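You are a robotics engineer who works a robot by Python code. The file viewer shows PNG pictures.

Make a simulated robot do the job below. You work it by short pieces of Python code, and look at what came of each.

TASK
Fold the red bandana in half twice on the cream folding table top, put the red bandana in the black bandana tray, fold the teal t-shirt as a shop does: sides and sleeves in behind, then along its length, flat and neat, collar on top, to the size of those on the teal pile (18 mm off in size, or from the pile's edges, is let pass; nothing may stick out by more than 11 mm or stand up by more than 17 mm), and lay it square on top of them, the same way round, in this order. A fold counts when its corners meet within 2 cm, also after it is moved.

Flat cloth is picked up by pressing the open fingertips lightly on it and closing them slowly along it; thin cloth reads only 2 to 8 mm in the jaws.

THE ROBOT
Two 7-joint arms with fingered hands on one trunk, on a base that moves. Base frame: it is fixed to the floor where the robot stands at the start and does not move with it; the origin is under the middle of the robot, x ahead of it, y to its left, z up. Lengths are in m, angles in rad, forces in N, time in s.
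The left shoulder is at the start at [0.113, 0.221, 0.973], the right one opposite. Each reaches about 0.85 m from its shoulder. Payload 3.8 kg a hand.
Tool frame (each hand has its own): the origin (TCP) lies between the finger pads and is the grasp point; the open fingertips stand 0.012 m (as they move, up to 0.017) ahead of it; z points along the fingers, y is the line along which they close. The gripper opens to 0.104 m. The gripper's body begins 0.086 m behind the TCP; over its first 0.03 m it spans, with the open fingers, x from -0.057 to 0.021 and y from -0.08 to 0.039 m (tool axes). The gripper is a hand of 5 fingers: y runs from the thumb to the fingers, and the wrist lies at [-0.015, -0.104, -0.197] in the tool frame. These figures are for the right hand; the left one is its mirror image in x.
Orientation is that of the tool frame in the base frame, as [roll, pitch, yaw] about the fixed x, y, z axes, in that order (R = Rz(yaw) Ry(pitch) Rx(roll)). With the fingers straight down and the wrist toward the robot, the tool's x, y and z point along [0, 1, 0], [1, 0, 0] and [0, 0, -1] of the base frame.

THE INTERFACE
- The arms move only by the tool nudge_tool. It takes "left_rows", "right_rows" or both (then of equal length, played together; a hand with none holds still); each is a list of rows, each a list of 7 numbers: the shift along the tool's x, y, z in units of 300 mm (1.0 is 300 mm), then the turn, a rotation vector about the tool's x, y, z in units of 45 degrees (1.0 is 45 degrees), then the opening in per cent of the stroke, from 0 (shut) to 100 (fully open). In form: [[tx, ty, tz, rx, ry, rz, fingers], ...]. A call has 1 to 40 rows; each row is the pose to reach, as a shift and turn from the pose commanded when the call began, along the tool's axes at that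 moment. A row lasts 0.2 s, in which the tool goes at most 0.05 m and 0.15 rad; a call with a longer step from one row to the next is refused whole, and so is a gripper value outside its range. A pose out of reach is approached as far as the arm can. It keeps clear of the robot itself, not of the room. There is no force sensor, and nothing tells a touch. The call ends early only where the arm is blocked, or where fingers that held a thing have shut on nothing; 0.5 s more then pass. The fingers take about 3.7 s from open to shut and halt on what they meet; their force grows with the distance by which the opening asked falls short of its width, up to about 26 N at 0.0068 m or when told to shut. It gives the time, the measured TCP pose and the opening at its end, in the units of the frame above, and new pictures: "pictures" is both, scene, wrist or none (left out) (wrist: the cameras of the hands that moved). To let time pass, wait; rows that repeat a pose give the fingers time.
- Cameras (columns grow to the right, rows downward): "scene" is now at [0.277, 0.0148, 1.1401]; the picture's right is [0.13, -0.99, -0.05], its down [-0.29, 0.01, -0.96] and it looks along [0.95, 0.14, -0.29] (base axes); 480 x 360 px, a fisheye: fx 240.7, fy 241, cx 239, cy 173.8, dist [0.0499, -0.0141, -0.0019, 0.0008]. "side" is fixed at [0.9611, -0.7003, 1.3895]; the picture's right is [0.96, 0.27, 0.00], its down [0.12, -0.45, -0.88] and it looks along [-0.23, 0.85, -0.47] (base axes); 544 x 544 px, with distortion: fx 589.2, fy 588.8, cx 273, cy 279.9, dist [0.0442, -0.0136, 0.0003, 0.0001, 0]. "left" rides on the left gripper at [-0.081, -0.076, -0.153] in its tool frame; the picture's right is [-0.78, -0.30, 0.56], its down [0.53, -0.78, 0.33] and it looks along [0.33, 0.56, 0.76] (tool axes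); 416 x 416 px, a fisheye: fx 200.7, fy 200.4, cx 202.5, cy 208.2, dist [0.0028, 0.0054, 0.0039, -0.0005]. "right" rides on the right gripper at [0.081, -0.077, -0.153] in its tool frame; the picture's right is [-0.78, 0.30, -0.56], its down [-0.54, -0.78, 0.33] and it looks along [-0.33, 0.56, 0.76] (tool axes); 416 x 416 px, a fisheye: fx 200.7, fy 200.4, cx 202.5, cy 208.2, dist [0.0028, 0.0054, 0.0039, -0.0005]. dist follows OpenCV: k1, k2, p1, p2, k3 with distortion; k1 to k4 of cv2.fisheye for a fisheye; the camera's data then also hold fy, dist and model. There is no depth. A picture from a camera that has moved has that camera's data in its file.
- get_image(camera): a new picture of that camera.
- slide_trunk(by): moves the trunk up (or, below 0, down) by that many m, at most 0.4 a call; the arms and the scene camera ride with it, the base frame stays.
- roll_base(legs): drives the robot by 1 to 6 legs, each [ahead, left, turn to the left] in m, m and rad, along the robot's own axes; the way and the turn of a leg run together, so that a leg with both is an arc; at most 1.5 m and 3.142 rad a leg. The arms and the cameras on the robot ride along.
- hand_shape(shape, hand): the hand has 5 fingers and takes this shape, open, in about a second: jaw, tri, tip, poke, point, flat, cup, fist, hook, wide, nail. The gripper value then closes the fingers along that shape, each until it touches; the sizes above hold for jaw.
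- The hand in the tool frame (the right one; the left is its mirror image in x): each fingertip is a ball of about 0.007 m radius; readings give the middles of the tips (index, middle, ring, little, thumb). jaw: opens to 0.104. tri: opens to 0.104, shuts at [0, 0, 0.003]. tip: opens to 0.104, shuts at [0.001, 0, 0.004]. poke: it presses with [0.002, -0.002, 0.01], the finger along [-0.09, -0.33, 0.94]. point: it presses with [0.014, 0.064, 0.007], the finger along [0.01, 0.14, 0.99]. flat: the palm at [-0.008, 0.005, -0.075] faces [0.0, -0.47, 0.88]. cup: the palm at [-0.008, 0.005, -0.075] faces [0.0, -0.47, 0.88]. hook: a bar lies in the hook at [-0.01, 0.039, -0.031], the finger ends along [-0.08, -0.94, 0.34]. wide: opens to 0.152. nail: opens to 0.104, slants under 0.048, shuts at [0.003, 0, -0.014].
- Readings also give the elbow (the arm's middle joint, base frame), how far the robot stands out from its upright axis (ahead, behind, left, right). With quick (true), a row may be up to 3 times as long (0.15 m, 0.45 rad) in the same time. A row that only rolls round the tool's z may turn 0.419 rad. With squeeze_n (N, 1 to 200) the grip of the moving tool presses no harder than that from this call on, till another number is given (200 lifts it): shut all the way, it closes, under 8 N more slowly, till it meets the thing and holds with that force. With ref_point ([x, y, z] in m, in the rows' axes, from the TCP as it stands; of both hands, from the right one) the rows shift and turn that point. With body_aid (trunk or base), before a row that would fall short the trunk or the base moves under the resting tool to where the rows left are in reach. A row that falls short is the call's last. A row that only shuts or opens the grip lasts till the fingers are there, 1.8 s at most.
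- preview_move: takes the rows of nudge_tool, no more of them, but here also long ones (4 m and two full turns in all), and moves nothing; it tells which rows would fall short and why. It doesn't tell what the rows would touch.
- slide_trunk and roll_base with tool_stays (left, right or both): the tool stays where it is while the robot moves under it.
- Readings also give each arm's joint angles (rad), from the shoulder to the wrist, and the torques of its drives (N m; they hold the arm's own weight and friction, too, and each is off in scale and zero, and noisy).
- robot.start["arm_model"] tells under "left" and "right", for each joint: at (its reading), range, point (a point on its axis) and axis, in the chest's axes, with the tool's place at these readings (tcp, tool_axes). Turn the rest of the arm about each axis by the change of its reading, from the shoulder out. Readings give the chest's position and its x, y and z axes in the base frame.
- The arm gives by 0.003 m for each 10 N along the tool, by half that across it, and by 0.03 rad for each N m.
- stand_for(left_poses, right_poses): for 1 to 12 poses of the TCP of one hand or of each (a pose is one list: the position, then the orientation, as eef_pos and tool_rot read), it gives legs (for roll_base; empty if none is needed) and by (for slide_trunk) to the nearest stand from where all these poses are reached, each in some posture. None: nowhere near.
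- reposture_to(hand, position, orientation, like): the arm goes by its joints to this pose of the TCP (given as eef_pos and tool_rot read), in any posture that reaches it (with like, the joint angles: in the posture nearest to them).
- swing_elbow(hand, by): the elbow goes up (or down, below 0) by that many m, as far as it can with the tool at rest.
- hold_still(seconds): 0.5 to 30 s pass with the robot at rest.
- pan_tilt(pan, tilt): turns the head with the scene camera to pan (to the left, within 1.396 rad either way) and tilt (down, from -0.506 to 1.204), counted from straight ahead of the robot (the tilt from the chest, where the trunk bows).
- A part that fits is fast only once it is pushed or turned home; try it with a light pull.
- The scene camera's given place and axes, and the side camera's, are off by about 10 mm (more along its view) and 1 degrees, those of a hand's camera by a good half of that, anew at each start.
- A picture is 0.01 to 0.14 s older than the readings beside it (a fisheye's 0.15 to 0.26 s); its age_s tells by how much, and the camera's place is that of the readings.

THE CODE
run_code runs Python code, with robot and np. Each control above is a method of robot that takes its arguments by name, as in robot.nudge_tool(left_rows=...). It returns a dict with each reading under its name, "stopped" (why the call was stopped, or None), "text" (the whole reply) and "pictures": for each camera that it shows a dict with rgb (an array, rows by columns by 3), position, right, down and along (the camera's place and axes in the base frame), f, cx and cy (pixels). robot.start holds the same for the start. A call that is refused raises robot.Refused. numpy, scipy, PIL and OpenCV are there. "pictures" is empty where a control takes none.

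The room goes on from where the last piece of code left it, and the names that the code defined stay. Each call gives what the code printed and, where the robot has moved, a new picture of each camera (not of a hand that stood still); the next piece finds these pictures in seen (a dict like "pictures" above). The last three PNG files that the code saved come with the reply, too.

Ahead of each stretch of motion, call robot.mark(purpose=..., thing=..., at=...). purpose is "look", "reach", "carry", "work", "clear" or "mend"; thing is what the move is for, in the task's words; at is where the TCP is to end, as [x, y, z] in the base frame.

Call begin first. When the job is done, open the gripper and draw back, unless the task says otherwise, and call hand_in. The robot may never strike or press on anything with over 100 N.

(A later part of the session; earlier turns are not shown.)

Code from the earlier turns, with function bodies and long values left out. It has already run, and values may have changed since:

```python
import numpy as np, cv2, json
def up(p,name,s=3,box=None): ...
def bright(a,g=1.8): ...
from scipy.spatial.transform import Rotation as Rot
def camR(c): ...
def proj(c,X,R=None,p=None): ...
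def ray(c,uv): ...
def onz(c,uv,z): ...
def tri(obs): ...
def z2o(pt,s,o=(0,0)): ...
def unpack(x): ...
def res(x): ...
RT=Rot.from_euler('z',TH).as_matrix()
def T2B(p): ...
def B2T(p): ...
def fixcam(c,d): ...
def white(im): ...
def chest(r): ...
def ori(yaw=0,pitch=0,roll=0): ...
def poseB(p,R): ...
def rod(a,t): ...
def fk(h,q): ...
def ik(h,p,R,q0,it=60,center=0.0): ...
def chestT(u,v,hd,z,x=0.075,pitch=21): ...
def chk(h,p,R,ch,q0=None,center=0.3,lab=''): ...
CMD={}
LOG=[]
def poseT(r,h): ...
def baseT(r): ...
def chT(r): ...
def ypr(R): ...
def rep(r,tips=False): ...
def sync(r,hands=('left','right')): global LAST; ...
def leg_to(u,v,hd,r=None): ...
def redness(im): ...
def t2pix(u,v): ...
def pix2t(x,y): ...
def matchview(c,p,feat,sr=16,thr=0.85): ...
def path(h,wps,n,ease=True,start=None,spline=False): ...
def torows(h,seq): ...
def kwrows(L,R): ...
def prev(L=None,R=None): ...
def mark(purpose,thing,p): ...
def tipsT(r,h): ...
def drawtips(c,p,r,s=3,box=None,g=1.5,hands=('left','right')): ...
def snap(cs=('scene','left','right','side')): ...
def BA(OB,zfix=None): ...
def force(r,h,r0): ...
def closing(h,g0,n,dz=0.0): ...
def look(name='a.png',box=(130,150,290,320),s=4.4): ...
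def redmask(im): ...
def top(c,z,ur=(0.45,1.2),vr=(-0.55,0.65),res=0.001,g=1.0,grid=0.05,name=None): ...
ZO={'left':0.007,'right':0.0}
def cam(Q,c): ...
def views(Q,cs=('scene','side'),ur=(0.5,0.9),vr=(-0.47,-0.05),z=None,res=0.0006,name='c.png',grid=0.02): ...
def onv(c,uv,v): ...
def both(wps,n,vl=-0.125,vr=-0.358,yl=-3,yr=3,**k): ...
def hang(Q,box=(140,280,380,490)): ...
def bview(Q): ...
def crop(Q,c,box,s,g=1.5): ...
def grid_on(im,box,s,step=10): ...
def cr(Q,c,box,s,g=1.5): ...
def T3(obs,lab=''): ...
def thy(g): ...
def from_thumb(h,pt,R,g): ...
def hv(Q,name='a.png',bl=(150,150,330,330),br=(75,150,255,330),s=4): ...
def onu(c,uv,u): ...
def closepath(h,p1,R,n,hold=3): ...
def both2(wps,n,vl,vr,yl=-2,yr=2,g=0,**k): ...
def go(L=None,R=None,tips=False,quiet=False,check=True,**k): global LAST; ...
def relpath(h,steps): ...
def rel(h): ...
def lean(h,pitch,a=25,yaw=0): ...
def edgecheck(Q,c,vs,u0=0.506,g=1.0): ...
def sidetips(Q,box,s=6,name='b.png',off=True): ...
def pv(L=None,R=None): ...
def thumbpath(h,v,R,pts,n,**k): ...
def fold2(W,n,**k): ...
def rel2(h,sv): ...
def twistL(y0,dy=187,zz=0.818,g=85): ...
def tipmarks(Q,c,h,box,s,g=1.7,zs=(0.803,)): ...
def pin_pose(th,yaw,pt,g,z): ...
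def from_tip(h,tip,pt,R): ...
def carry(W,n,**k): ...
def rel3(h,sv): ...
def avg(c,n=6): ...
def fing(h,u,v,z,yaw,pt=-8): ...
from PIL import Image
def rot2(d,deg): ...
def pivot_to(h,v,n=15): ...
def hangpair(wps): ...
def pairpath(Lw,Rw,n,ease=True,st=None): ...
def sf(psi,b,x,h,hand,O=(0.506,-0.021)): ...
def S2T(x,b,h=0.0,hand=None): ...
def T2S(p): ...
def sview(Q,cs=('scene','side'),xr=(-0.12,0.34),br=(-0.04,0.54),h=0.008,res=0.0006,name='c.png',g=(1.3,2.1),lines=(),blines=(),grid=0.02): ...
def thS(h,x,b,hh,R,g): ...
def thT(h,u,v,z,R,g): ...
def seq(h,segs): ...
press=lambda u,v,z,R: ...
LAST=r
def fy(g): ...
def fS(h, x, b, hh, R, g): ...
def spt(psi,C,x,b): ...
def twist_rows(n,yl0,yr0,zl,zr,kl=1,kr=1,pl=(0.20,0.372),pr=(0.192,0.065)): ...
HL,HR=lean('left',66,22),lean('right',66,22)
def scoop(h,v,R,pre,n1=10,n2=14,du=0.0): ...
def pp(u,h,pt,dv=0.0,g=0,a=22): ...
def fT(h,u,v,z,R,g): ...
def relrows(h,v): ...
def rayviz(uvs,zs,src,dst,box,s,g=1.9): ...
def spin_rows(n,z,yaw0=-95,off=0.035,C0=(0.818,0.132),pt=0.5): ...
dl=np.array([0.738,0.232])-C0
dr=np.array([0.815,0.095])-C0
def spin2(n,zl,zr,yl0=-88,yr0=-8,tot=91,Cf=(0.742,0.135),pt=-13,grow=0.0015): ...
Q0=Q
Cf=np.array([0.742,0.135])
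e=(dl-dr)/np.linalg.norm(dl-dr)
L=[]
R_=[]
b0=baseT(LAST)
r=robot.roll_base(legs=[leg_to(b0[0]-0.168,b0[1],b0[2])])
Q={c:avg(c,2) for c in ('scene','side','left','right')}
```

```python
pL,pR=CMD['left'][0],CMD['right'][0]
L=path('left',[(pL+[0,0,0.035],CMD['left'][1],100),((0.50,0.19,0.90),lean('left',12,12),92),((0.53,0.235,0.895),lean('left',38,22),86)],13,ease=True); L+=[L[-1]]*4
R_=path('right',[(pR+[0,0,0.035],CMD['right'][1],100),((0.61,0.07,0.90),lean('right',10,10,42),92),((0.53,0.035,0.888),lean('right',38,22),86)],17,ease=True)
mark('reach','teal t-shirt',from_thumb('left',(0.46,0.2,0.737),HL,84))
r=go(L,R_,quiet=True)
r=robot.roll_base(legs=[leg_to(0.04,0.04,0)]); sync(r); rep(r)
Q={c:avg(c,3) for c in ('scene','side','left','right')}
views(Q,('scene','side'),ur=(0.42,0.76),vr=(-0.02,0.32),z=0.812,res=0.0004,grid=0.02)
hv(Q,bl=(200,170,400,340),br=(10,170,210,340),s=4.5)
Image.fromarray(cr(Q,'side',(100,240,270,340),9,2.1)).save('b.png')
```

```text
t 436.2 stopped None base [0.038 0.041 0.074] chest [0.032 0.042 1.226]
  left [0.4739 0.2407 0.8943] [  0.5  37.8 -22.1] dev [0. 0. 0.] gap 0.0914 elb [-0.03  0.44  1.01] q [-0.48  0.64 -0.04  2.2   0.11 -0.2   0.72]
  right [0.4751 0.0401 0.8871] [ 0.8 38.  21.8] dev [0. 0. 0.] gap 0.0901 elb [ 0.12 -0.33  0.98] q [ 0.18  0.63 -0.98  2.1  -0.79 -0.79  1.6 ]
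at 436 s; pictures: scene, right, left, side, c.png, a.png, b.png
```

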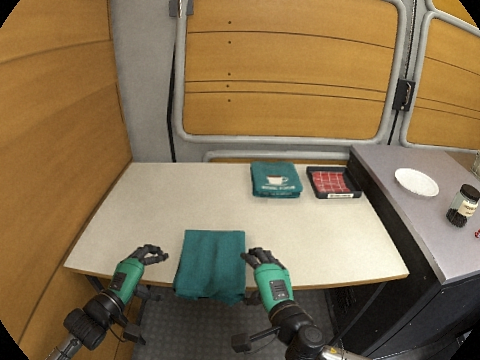

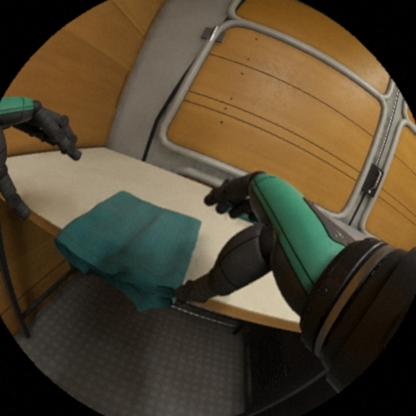

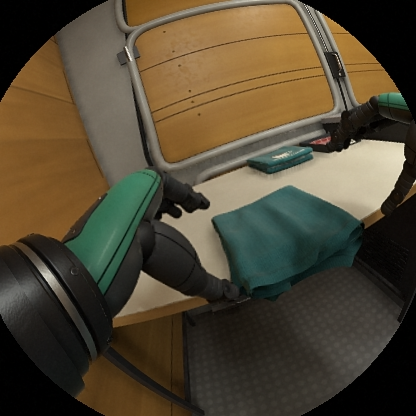

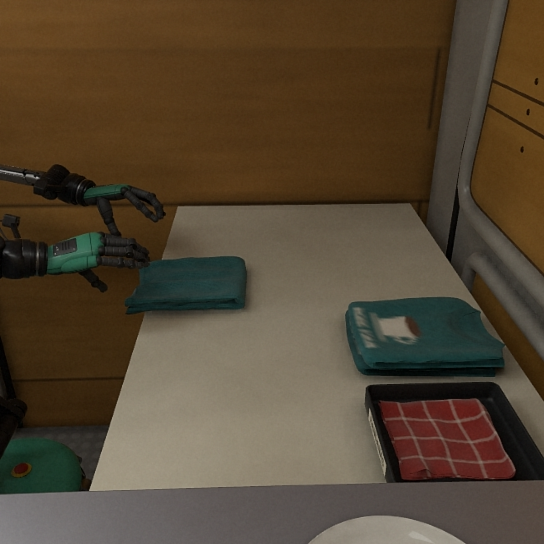

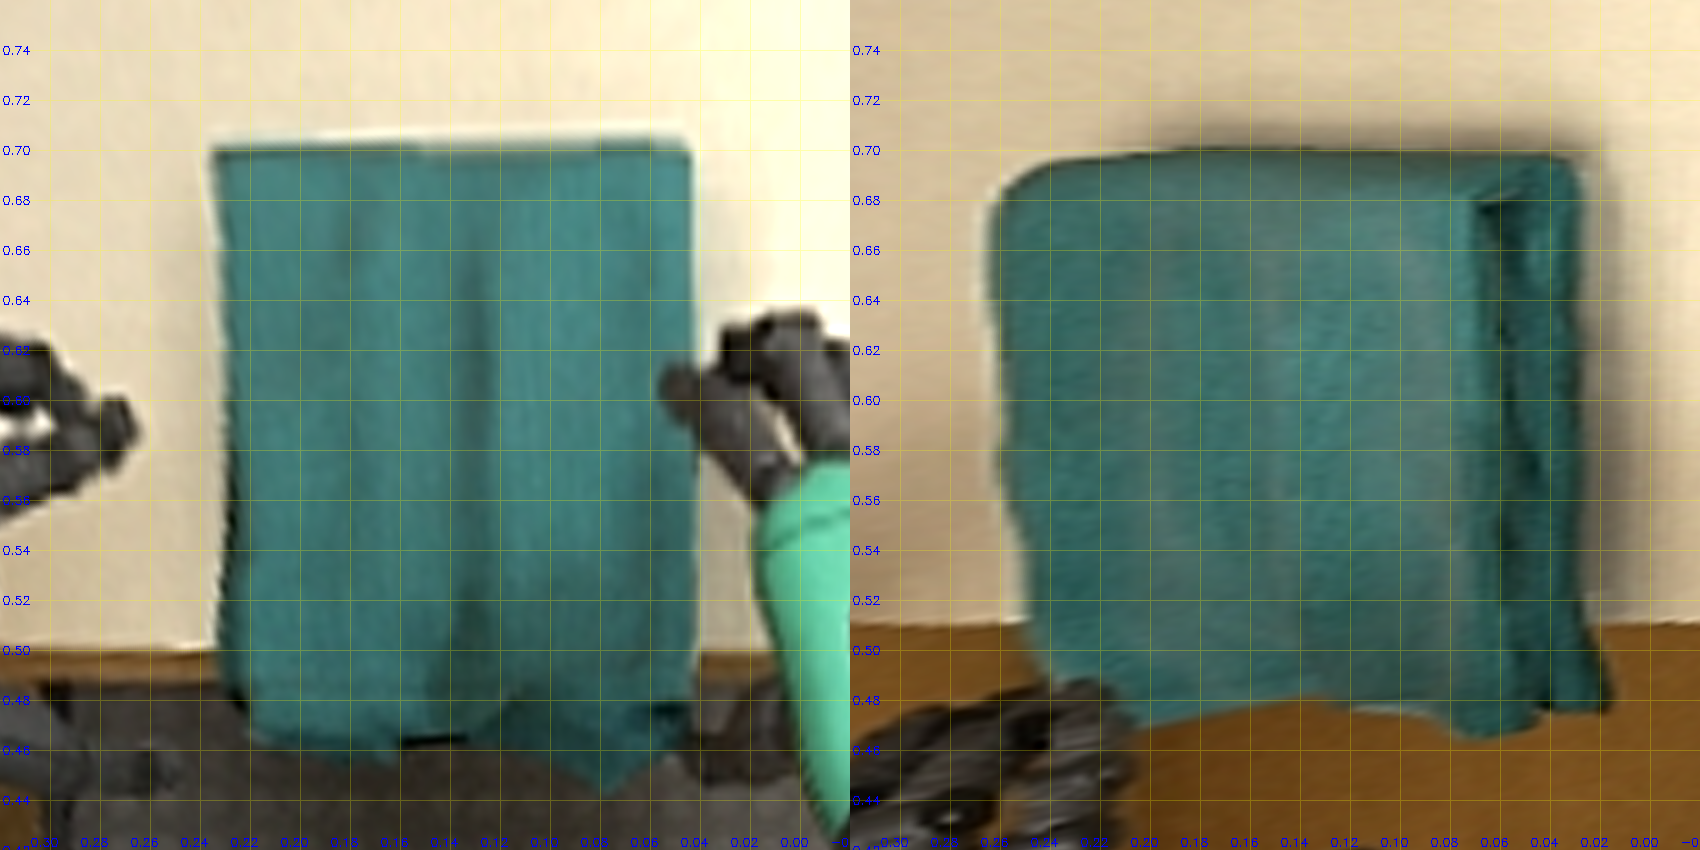

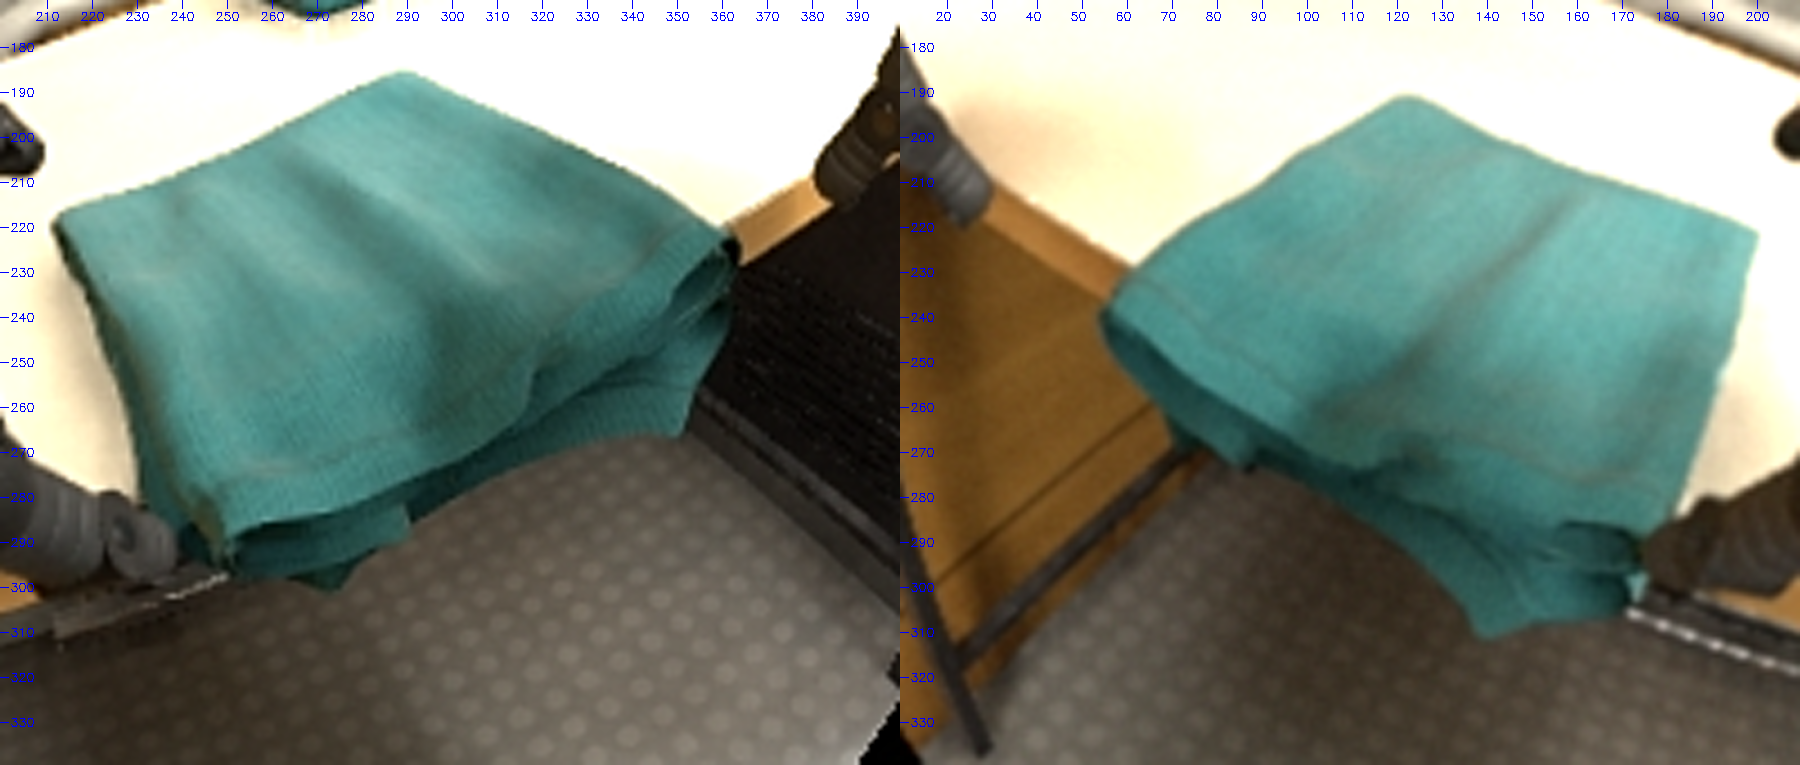

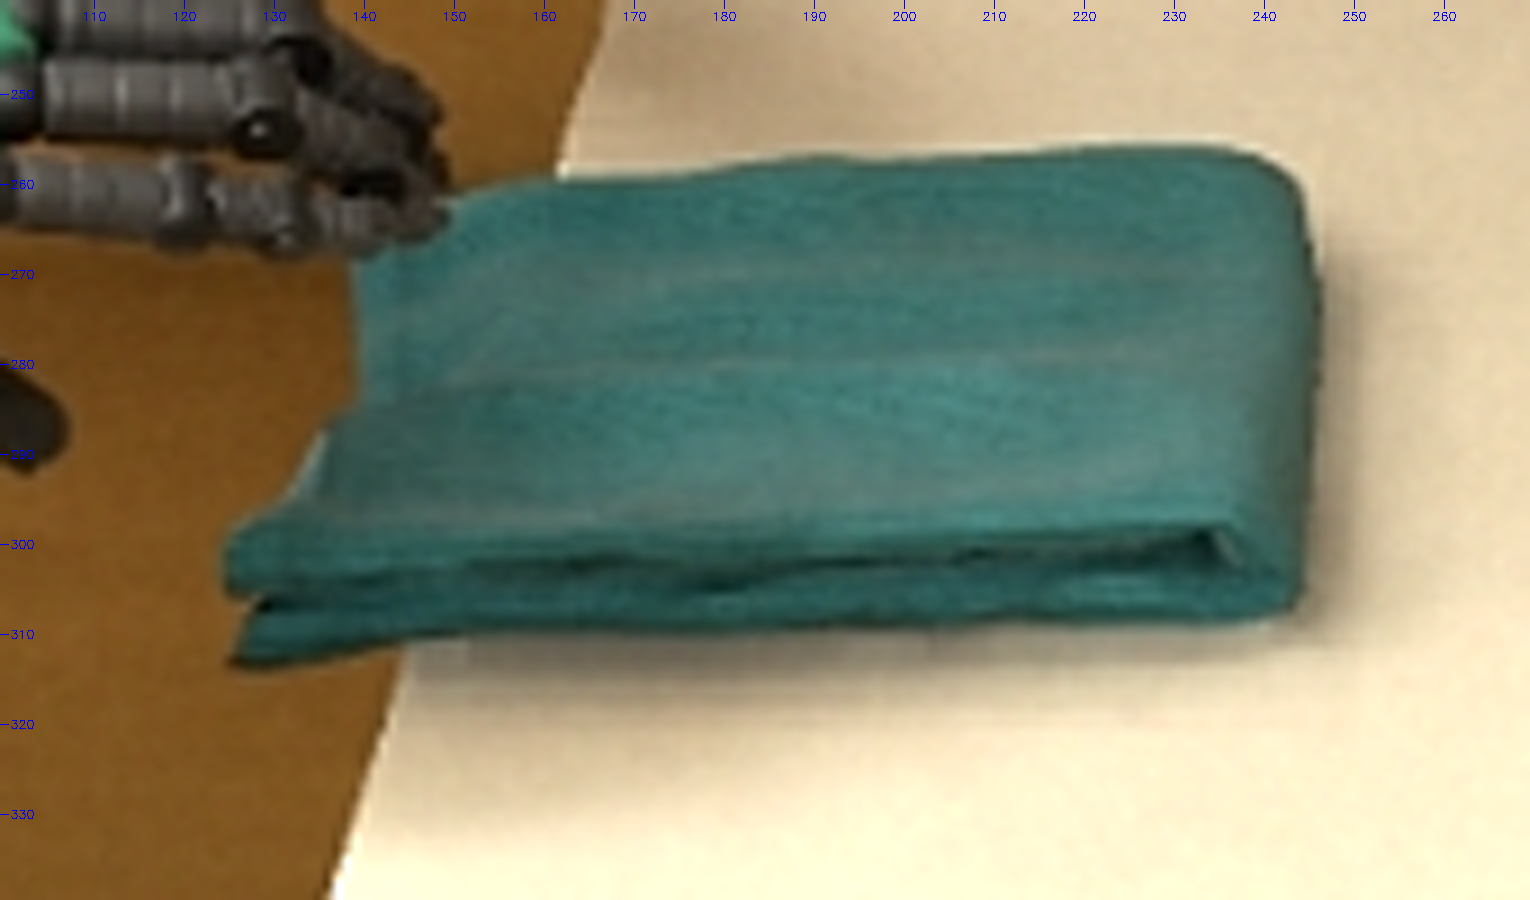

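```python
sc,sd,cl,crr=[cam(Q,c) for c in ('scene','side','left','right')]
T3([(cl,(237,294)),(crr,(71,271))],'L shoulder')
T3([(cl,(249,288)),(crr,(54.5,240))],'L hem')
T3([(cl,(274,300.5)),(crr,(85.5,274))],'L collar')
T3([(cl,(351,266.5)),(crr,(140,311.5))],'R collar')
T3([(cl,(361.5,242)),(crr,(174,305)),(sd,(125,313))],'R shoulder')
T3([(cl,(363,225)),(crr,(174.5,292)),(sd,(124.5,303))],'R hem')
print(onu(cl,(237,294),0.485),onu(cl,(274,300.5),0.49))
ql,qr=LAST['left_joint angles'],LAST['right_joint angles']
for (cz,cx,cp) in ((1.228,-0.01,4),(1.14,0.02,10)):
  ch2=chestT(0.30,-0.085,0,cz,x=cx,pitch=cp)
  for u,z,pt in ((1.075,0.895,25),(1.075,0.895,12),(1.075,0.895,0),(1.11,0.87,40)):
    chk('left',(u,-0.085+0.066,z+.007),lean('left',pt,22),ch2,ql,lab=str((cz,pt))); chk('right',(u,-0.085-0.066,z),lean('right',pt,22),ch2,qr)
```

```text
L shoulder [0.5393 0.2348 0.7124] [array([ 6.7, 10.2]), array([  2.7, -10.9])]
L hem [0.4748 0.22   0.8043] [array([1.3, 3.2]), array([ 1.3, -2.6])]
L collar [0.5111 0.1888 0.7264] [array([-0.2, -0.5]), array([-0.2,  0.4])]
R collar [0.4675 0.0767 0.7624] [array([0.6, 1.3]), array([ 0.6, -1.4])]
R shoulder [0.471  0.0466 0.793 ] [array([ 4.8, -2.1]), array([-5.1, -2. ]), array([1.8, 1.1])]
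R hem [0.4712 0.0481 0.8166] [array([3.1, 0.7]), array([-1.4, -2.3]), array([1.2, 0.2])]
[0.485      0.23591804 0.79752542] [0.49       0.19271558 0.75138673]
(1.228, 25) l [ 1.08 -0.02  0.9 ] err 0.000 q [ 1.14  0.11 -0.95  0.5   0.98 -0.24  0.26] marg 0.47 j4 elb [0.6  0.14 1.1 ]
 r [ 1.08 -0.15  0.9 ] err 0.000 q [ 1.32  0.12 -1.71  0.44  1.53 -0.07  0.44] marg 0.41 j4 elb [ 0.61 -0.31  1.13]
(1.228, 12) l [ 1.08 -0.02  0.9 ] err 0.027 q [ 1.32  0.09 -1.48  0.38  1.6  -0.39  0.24] marg 0.34 j4 elb [0.61 0.09 1.14]
 r [ 1.08 -0.15  0.9 ] err 0.034 q [ 1.31  0.12 -1.56  0.43  1.63 -0.36  0.29] marg 0.40 j4 elb [ 0.61 -0.26  1.14]
(1.228, 0) l [ 1.08 -0.02  0.9 ] err 0.064 q [ 1.29  0.1  -1.27  0.44  1.34 -0.68  0.36] marg 0.41 j4 elb [0.61 0.08 1.16]
 r [ 1.08 -0.15  0.9 ] err 0.071 q [ 1.31  0.12 -1.44  0.44  1.54 -0.63  0.35] marg 0.41 j4 elb [ 0.61 -0.25  1.15]
(1.228, 40) l [ 1.11 -0.02  0.88] err 0.067 q [ 1.28 -0.07 -1.89  0.1   1.29  0.31  0.78] marg 0.06 j4 elb [0.6  0.13 1.12]
 r [ 1.11 -0.15  0.87] err 0.076 q [ 1.08 -0.24  0.47  0.31 -1.49  0.28  1.22] marg 0.16 j2 elb [ 0.6  -0.27  1.13]
(1.14, 25) l [ 1.08 -0.02  0.9 ] err 0.000 q [ 1.12  0.28 -0.73  1.08  0.54 -0.62  0.6 ] marg 0.68 j2 elb [0.6  0.2  0.98]
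 r [ 1.08 -0.15  0.9 ] err 0.000 q [ 1.27  0.39 -1.09  1.07  0.61 -0.51  0.87] marg 0.79 j2 elb [ 0.61 -0.39  1.02]
(1.14, 12) l [ 1.08 -0.02  0.9 ] err 0.000 q [ 1.27  0.21 -0.75  0.88  0.74 -0.81  0.5 ] marg 0.61 j2 elb [0.63 0.18 1.02]
 r [ 1.08 -0.15  0.9 ] err 0.000 q [ 1.37  0.29 -1.05  0.87  0.93 -0.71  0.61] marg 0.69 j2 elb [ 0.63 -0.36  1.04]
(1.14, 0) l [ 1.08 -0.02  0.9 ] err 0.000 q [ 1.5   0.07 -0.83  0.45  0.98 -0.91  0.34] marg 0.42 j4 elb [0.65 0.13 1.08]
 r [ 1.08 -0.15  0.9 ] err 0.000 q [ 1.53  0.09 -1.04  0.43  1.18 -0.86  0.36] marg 0.40 j4 elb [ 0.65 -0.31  1.09]
(1.14, 40) l [ 1.11 -0.02  0.88] err 0.000 q [ 1.09  0.18 -0.72  0.83  0.32 -0.17  0.64] marg 0.58 j2 elb [0.6  0.17 0.97]
 r [ 1.11 -0.15  0.87] err 0.000 q [ 1.18  0.24 -0.98  0.8  -0.09 -0.14  1.3 ] marg 0.64 j2 elb [ 0.61 -0.35  0.99]
at 436 s; pictures: none, as the robot has not moved
```

```python
S_=robot.start
print(S_['chest position'],S_['chest axes'],S_['stands out'],S_['trunk travel left (down, up)'] if 'trunk travel left (down, up)' in S_ else None)
a=np.hstack([cr(S_['pictures'],'side',(0,100,220,544),2.2,2.6),cr(Q0,'side',(0,100,220,544),2.2,2.6),cr(Q,'side',(0,100,220,544),2.2,2.6)])
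Image.fromarray(a).save('a.png')
sd=cam(Q0,'side')
for uv in [(106,293),(76,360),(114,405)]: print(uv,[onv(sd,uv,v).round(3) for v in (-0.07,0.04,0.15)])
for r_ in LOG[:60:3]:
    print(r_['time_s'],np.round(baseT(r_),3),chT(r_)[0].round(3),np.round(r_['chest axes'][0],3),r_['stands out'])
```

```text
[0.0756, 0.0002, 0.9874] [[0.9315, 0.0, -0.3637], [0.0, 1.0, -0.0001], [0.3637, 0.0, 0.9315]] [0.55, 0.33, 0.58, 0.47] [-0.078, 0.379]
(106, 293) [array([ 0.471, -0.07 ,  0.905]), array([0.439, 0.04 , 0.844]), array([0.408, 0.15 , 0.783])]
(76, 360) [array([ 0.401, -0.07 ,  0.77 ]), array([0.361, 0.04 , 0.692]), array([0.321, 0.15 , 0.615])]
(114, 405) [array([ 0.455, -0.07 ,  0.667]), array([0.422, 0.04 , 0.577]), array([0.388, 0.15 , 0.486])]
13.3 [ 0.208 -0.17   0.303] [ 0.199 -0.17   1.226] [ 0.954  0.293 -0.068] [0.65, 0.37, 0.37, 0.49]
17.4 [ 0.208 -0.17   0.303] [ 0.198 -0.17   1.226] [ 0.954  0.293 -0.067] [0.66, 0.37, 0.36, 0.48]
24.0 [ 0.208 -0.17   0.303] [ 0.199 -0.17   1.226] [ 0.954  0.293 -0.068] [0.65, 0.37, 0.36, 0.49]
31.7 [ 0.208 -0.17   0.303] [ 0.199 -0.17   1.226] [ 0.954  0.293 -0.068] [0.65, 0.37, 0.38, 0.48]
37.5 [ 0.208 -0.17   0.303] [ 0.2   -0.17   1.226] [ 0.954  0.293 -0.069] [0.66, 0.37, 0.38, 0.47]
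50.0 [ 0.208 -0.17   0.303] [ 0.2   -0.17   1.225] [ 0.954  0.293 -0.069] [0.48, 0.37, 0.41, 0.55]
55.1 [ 0.208 -0.17   0.303] [ 0.199 -0.17   1.226] [ 0.954  0.293 -0.068] [0.55, 0.37, 0.37, 0.56]
62.2 [ 0.208 -0.17   0.303] [ 0.198 -0.169  1.226] [ 0.954  0.293 -0.067] [0.57, 0.37, 0.37, 0.54]
68.4 [ 0.208 -0.17   0.303] [ 0.197 -0.17   1.226] [ 0.954  0.293 -0.067] [0.55, 0.37, 0.37, 0.54]
74.0 [ 0.208 -0.17   0.303] [ 0.199 -0.17   1.226] [ 0.954  0.293 -0.068] [0.56, 0.37, 0.36, 0.55]
82.2 [ 0.208 -0.17   0.303] [ 0.199 -0.17   1.226] [ 0.954  0.293 -0.068] [0.57, 0.37, 0.43, 0.53]
90.6 [ 0.208 -0.17   0.303] [ 0.199 -0.17   1.226] [ 0.954  0.293 -0.068] [0.52, 0.37, 0.44, 0.55]
98.6 [ 0.208 -0.17   0.303] [ 0.199 -0.17   1.226] [ 0.954  0.293 -0.067] [0.53, 0.37, 0.44, 0.51]
105.6 [ 0.208 -0.17   0.303] [ 0.199 -0.17   1.227] [ 0.954  0.293 -0.068] [0.48, 0.37, 0.44, 0.54]
121.0 [ 0.208 -0.17   0.303] [ 0.199 -0.17   1.225] [ 0.954  0.293 -0.069] [0.53, 0.37, 0.57, 0.47]
139.1 [ 0.025 -0.22  -0.327] [ 0.017 -0.22   1.226] [ 0.956  0.285 -0.068] [0.48, 0.39, 0.43, 0.45]
148.1 [ 0.025 -0.22  -0.327] [ 0.017 -0.219  1.225] [ 0.956  0.285 -0.068] [0.46, 0.39, 0.5, 0.54]
158.0 [ 0.025 -0.22  -0.327] [ 0.017 -0.22   1.225] [ 0.956  0.285 -0.07 ] [0.55, 0.39, 0.45, 0.51]
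172.1 [ 0.104 -0.22  -0.04 ] [ 0.092 -0.22   1.225] [ 0.954  0.291 -0.069] [0.6, 0.37, 0.54, 0.36]
184.9 [ 0.051 -0.22   0.246] [ 0.041 -0.218  1.226] [ 0.954  0.291 -0.068] [0.47, 0.39, 0.45, 0.34]
at 436 s; pictures: a.png
```

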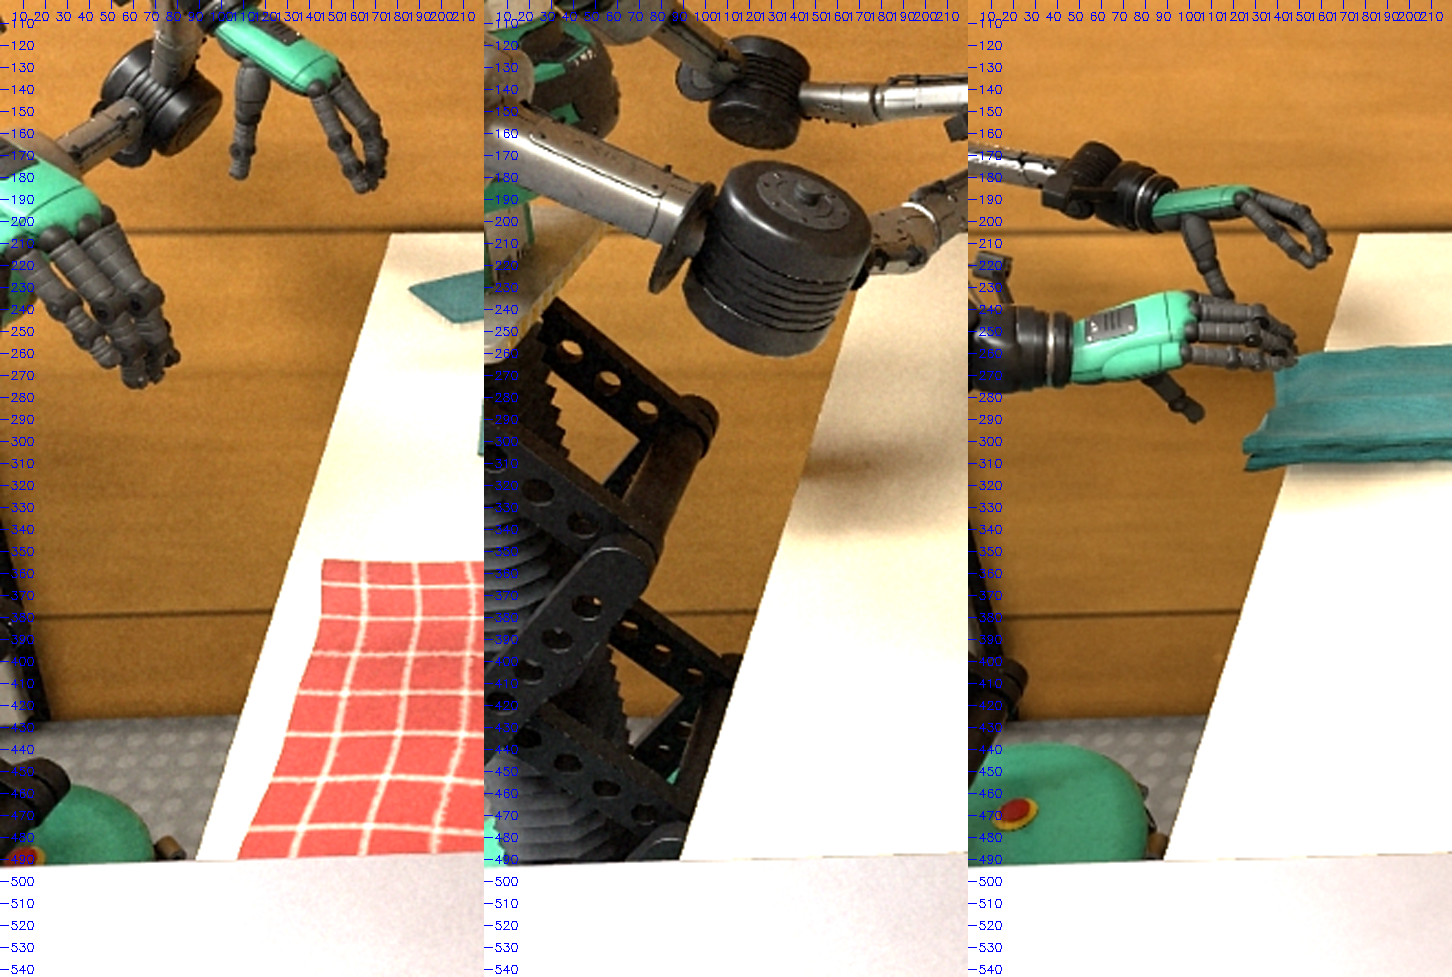

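```python
Q=snap()
from PIL import Image
Image.fromarray(Q['side']['rgb']).resize((1088,1088),Image.LANCZOS).save('a.png')
Image.fromarray(np.hstack([Q['left']['rgb'],Q['right']['rgb']])).resize((1664,832),Image.LANCZOS).save('b.png')
Image.fromarray(Q['scene']['rgb']).resize((1440,1080),Image.LANCZOS).save('c.png')
```

```text
at 436 s; pictures: a.png, b.png, c.png
```

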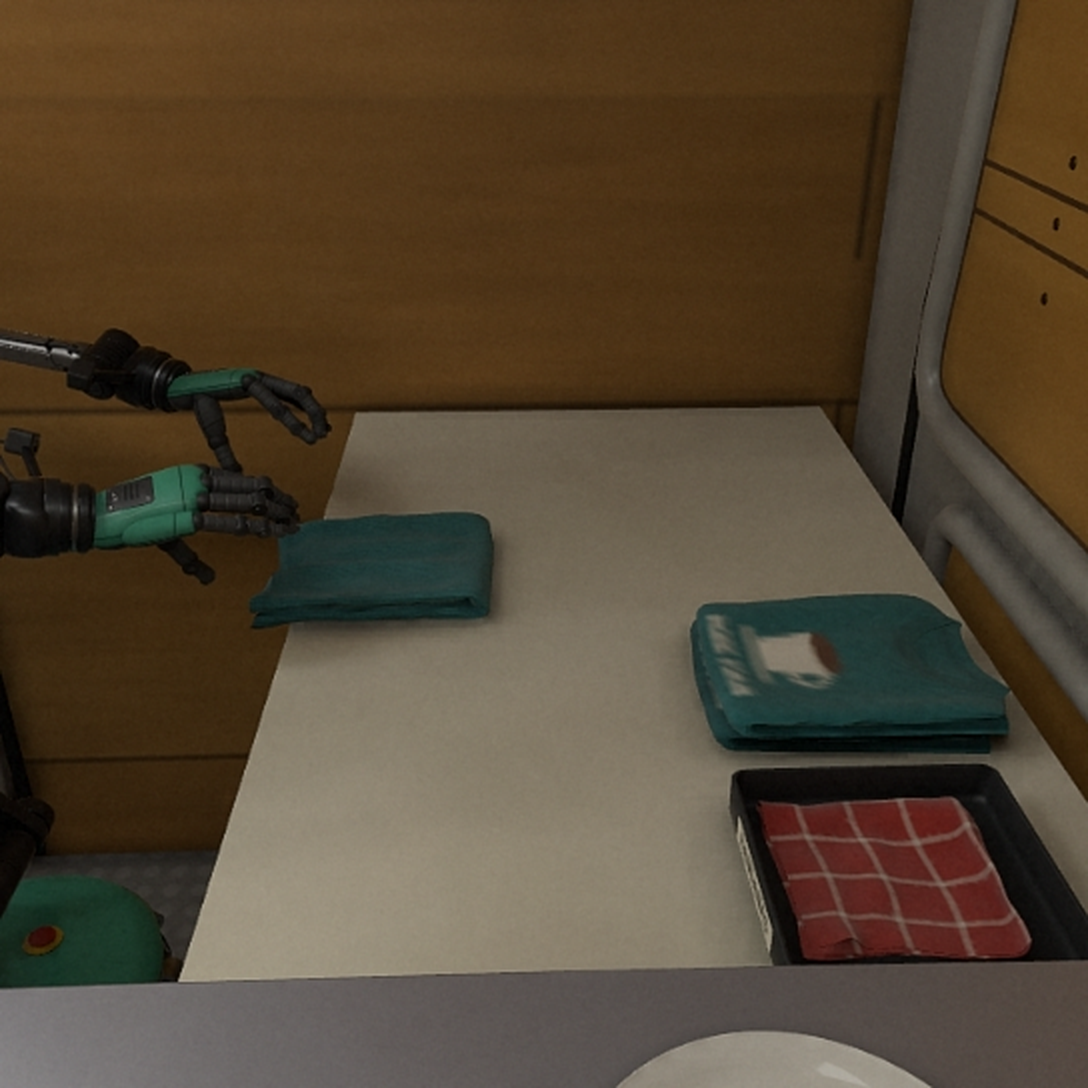

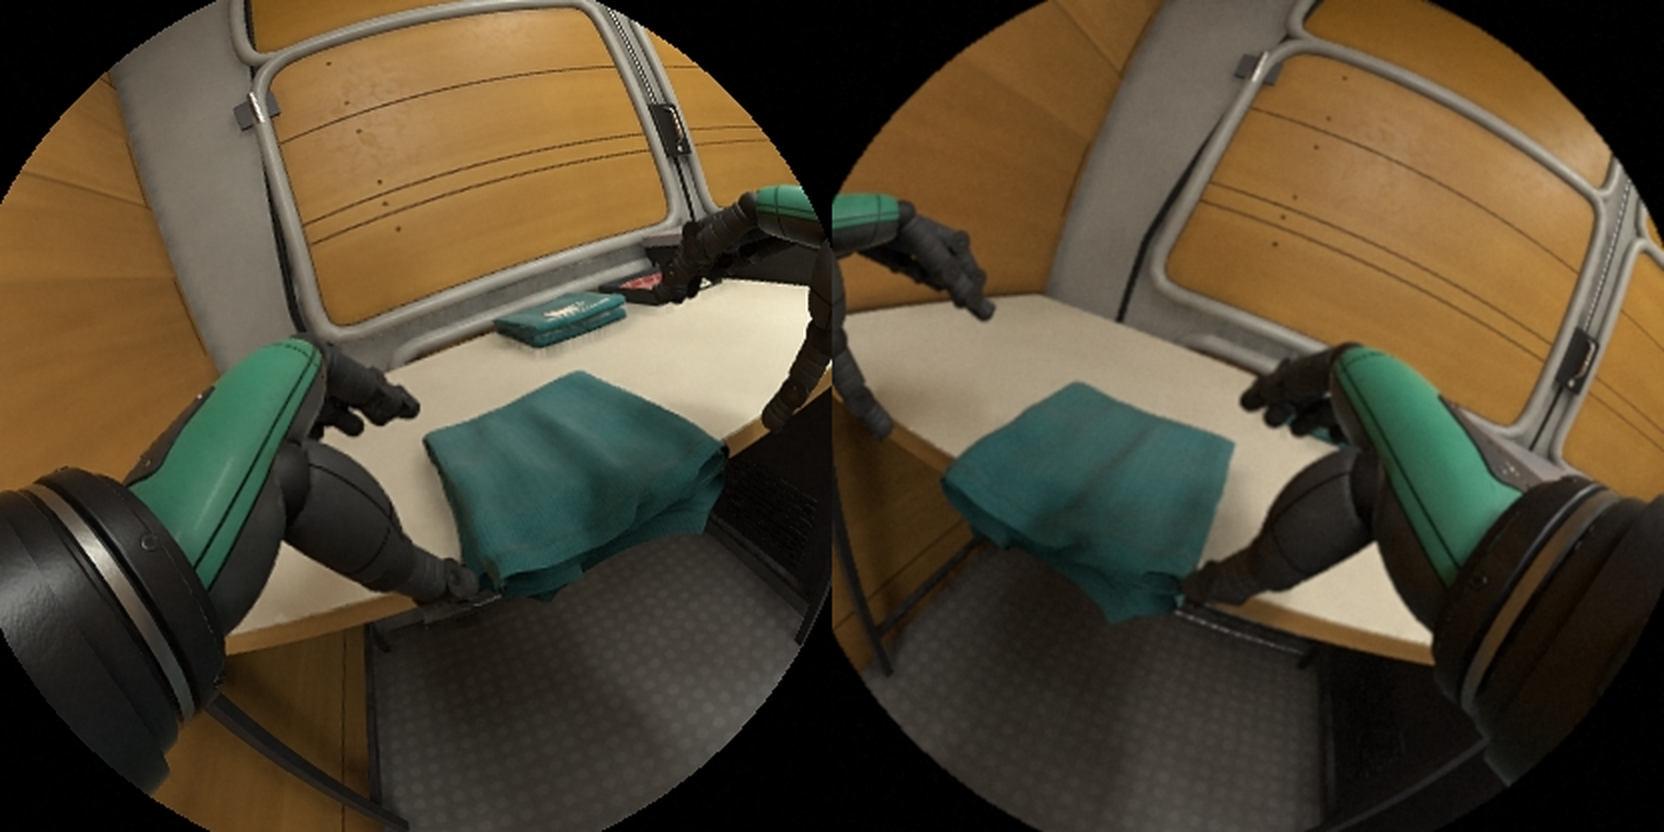

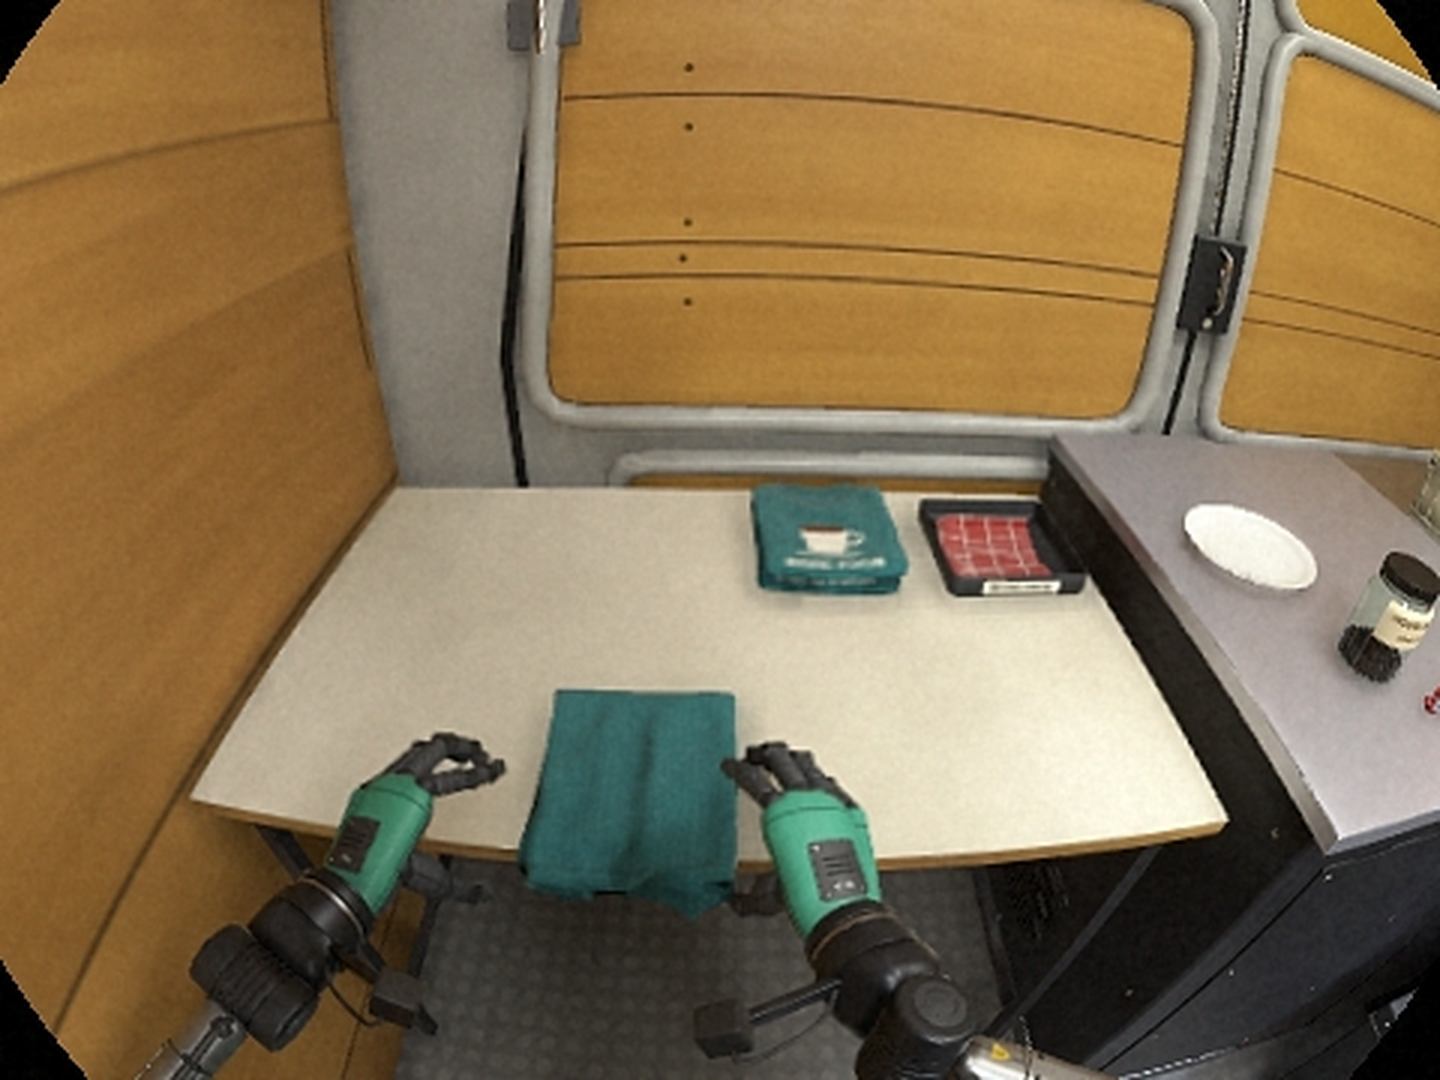

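```python
prev=None
for i,r in enumerate(LOG):
    try:
        b=baseT(r); cp,cR=chT(r)
    except Exception as e:
        continue
    hd=np.radians(b[2]); x=(cp[0]-b[0])*np.cos(hd)+(cp[1]-b[1])*np.sin(hd)
    pit=np.degrees(np.arcsin(-cR[2,0]))
    key=(round(b[0],2),round(b[1],2),round(b[2]),round(cp[2],2))
    if key!=prev: print(i,np.round(b,3),'z %.3f x %.3f pit %.1f'%(cp[2],x,pit))
    prev=key
print(LAST['text'])
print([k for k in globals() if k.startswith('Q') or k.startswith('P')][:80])
```

```text
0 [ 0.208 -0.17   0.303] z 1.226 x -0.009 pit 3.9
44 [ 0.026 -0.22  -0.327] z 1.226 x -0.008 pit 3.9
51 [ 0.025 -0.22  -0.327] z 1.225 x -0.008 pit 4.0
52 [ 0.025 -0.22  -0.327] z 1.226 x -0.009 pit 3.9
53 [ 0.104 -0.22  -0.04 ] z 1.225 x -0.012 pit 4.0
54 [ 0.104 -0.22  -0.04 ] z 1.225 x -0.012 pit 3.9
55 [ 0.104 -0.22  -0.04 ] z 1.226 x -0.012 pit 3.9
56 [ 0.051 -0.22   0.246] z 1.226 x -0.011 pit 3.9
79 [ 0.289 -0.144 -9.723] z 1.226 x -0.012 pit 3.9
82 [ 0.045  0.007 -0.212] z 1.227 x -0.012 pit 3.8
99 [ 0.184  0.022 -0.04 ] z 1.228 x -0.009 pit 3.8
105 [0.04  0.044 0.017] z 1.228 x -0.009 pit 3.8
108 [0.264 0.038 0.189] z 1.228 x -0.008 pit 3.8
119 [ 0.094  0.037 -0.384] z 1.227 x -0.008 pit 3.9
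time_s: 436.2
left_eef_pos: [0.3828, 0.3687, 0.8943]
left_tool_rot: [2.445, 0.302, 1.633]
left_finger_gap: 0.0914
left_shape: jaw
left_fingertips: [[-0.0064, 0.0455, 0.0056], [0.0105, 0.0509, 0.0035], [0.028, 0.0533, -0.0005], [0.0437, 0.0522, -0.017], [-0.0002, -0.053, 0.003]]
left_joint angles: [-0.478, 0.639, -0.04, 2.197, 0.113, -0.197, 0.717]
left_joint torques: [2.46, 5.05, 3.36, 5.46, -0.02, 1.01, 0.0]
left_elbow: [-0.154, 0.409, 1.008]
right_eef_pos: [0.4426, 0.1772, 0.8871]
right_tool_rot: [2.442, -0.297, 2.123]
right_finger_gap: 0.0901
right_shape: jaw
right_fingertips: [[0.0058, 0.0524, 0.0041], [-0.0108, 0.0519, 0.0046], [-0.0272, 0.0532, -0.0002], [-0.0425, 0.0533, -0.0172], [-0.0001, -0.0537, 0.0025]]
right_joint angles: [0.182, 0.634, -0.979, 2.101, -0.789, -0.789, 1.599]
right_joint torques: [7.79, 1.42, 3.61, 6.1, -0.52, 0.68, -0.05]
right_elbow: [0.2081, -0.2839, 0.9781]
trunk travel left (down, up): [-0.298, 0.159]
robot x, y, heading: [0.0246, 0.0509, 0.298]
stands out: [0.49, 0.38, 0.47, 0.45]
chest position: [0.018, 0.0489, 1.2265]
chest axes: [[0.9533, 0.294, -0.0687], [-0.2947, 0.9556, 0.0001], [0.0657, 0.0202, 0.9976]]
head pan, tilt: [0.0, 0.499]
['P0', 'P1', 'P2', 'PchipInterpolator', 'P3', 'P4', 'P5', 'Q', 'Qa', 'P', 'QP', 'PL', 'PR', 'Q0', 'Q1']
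at 436 s; pictures: none, as the robot has not moved
```

```python
def poseB(p,R):
    return [float(a) for a in T2B(p)]+[float(a) for a in Rot.from_matrix(RT@R).as_euler('xyz')]
print(np.round(poseB(*CMD['left'][:2]),3))
def after(legs):
    u,v,hd=baseT(LAST); hd=np.radians(hd)
    for a,l,t in legs:
        if abs(t)>1e-6:
            V=np.array([[np.sin(t),-(1-np.cos(t))],[1-np.cos(t),np.sin(t)]])/t; d=V@np.array([a,l])
        else: d=np.array([a,l])
        u+=np.cos(hd)*d[0]-np.sin(hd)*d[1]; v+=np.sin(hd)*d[0]+np.cos(hd)*d[1]; hd+=t
    return np.round([u,v,np.degrees(hd)],3)
for u,z,pt in [(1.07,0.885,20),(1.07,0.885,10),(1.07,0.885,0),(1.07,0.885,-10),(1.07,0.885,-20),(1.10,0.885,0)]:
    r=robot.stand_for(left_poses=[poseB((u,-0.022,z),lean('left',pt,22))],right_poses=[poseB((u,-0.15,z),lean('right',pt,22))])
    try: print(u,pt,after(r['legs']),r['by'])
    except Exception as e: print(u,pt,r.get('text'))
print(r['text'])
```

```text
[0.383 0.369 0.894 2.445 0.302 1.633]
1.07 20 [ 0.339 -0.033  0.074] -0.2
1.07 10 [ 0.339 -0.108  0.074] -0.2
1.07 0 [ 0.339 -0.108  0.074] -0.2
1.07 -10 [ 0.339 -0.108  0.074] -0.2
1.07 -20 legs: None
by: None
1.1 0 [ 0.339 -0.108  0.074] -0.2
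legs: [[0.3, -0.15, 0.0]]
by: -0.2
at 436 s; pictures: scene, side
```

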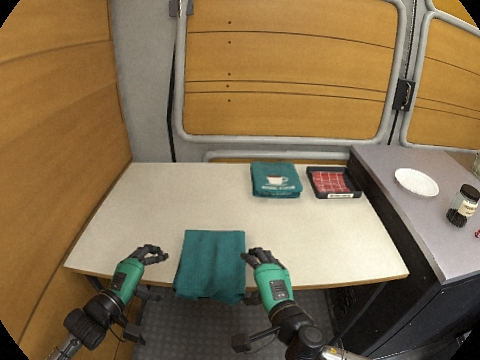

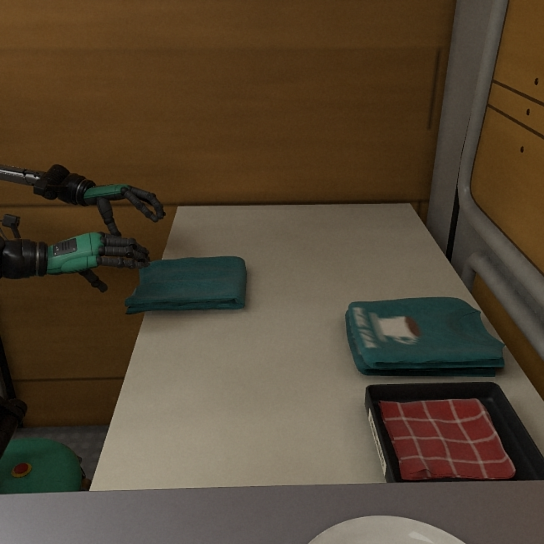

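```python
for u,z,pt in [(1.12,0.885,0),(1.14,0.885,0),(1.16,0.885,10),(1.2,0.885,30),(1.25,0.9,40),(1.3,0.95,60),(1.4,1.0,60),(1.05,0.885,-20),(1.03,0.885,-20),(1.0,0.885,-20),(1.08,0.885,-10),(1.09,0.885,-10),(1.07,0.885,-15)]:
    r=robot.stand_for(left_poses=[poseB((u,-0.022,z),lean('left',pt,22))],right_poses=[poseB((u,-0.15,z),lean('right',pt,22))])
    try: print(u,pt,after(r['legs']),r['by'])
    except Exception as e: print(u,pt,None)
for u in (0.1,-0.1,-0.3):
    r=robot.stand_for(left_poses=[poseB((u,0.1,0.9),lean('left',20,22))],right_poses=[poseB((u,-0.03,0.9),lean('right',20,22))])
    print(u,r['legs'],r['by'])
```

```text
1.12 0 [ 0.339 -0.108  0.074] -0.2
1.14 0 None
1.16 10 [ 0.339 -0.108  0.074] -0.2
1.2 30 [ 0.339 -0.108  0.074] -0.2
1.25 40 None
1.3 60 None
1.4 60 None
1.05 -20 [ 0.339 -0.108  0.074] -0.2
1.03 -20 [ 0.339 -0.108  0.074] -0.2
1.0 -20 [ 0.339 -0.108  0.074] -0.2
1.08 -10 [ 0.339 -0.108  0.074] -0.2
1.09 -10 [ 0.339 -0.108  0.074] -0.2
1.07 -15 [ 0.339 -0.108  0.074] -0.2
0.1 [[0.225, 0.0, 0.0]] 0.0
-0.1 [[0.075, 0.0, 0.0]] 0.0
-0.3 [[-0.075, 0.0, 0.0]] 0.0
at 436 s; pictures: scene, side
```

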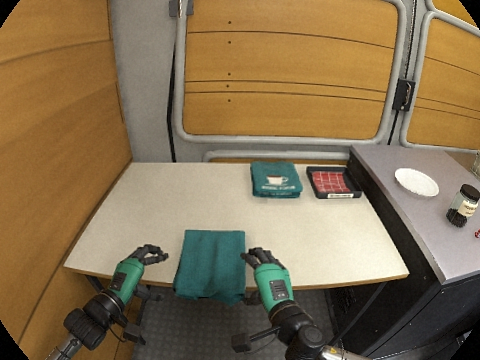

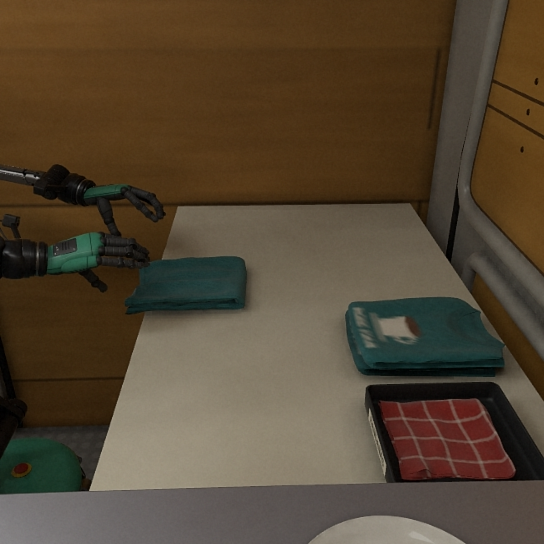

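```python
for u,v in [(-0.6,0.04),(-0.8,0.04),(-1.0,0.04),(0.5,-0.6),(0.5,-0.8),(0.5,-1.0),(0.5,-1.2),(0.5,0.9),(0.5,1.1)]:
    r=robot.stand_for(left_poses=[poseB((u,v+0.064,1.0),lean('left',20,22))],right_poses=[poseB((u,v-0.064,1.0),lean('right',20,22))])
    print(u,v,r['legs'],r['by'])
print(robot.start['text'][:1800])
```

```text
-0.6 0.04 [[-0.375, 0.0, 0.0]] 0.0
-0.8 0.04 [[-0.6, 0.0, 0.0]] 0.0
-1.0 0.04 [[-0.75, 0.0, 0.0]] 0.0
0.5 -0.6 [[0.075, -0.3, 0.0]] 0.0
0.5 -0.8 [[0.0, -0.525, 0.0]] 0.0
0.5 -1.0 [[0.0, -0.675, 0.0]] -0.1
0.5 -1.2 None None
0.5 0.9 None None
0.5 1.1 None None
time_s: 0.0
left_eef_pos: [0.4251, 0.2919, 1.0315]
left_tool_rot: [3.133, -0.003, 1.567]
left_finger_gap: 0.1036
left_shape: jaw
left_fingertips: [[-0.0059, 0.0581, 0.0037], [0.0117, 0.0596, 0.0042], [0.0278, 0.0602, -0.0001], [0.0432, 0.0571, -0.019], [0.0003, -0.0591, 0.002]]
left_joint angles: [2.686, 1.442, -1.415, 2.187, 1.723, -1.761, 0.756]
left_joint torques: [4.6, -7.1, 4.74, -2.39, -0.5, 0.54, 0.02]
left_elbow: [0.1591, 0.5072, 1.021]
right_eef_pos: [0.4753, -0.0929, 1.0516]
right_tool_rot: [3.141, 0.0, 1.564]
right_finger_gap: 0.1036
right_shape: jaw
right_fingertips: [[0.0062, 0.0574, 0.0028], [-0.0108, 0.0592, 0.0038], [-0.0278, 0.0591, 0.0006], [-0.0432, 0.0566, -0.0197], [-0.0001, -0.0586, 0.0021]]
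right_joint angles: [2.637, 0.759, -1.433, 1.963, 1.669, -1.719, 1.22]
right_joint torques: [11.83, -1.33, 6.08, -2.77, -0.5, 0.59, -0.04]
right_elbow: [0.288, -0.4012, 1.1249]
trunk travel left (down, up): [-0.078, 0.379]
robot x, y, heading: [0.0036, 0.0018, 0.001]
stands out: [0.55, 0.33, 0.58, 0.47]
chest position: [0.0756, 0.0002, 0.9874]
chest axes: [[0.9315, 0.0, -0.3637], [0.0, 1.0, -0.0001], [0.3637, 0.0, 0.9315]]
head pan, tilt: [0.143, -0.073]
at 436 s; pictures: scene, side
```

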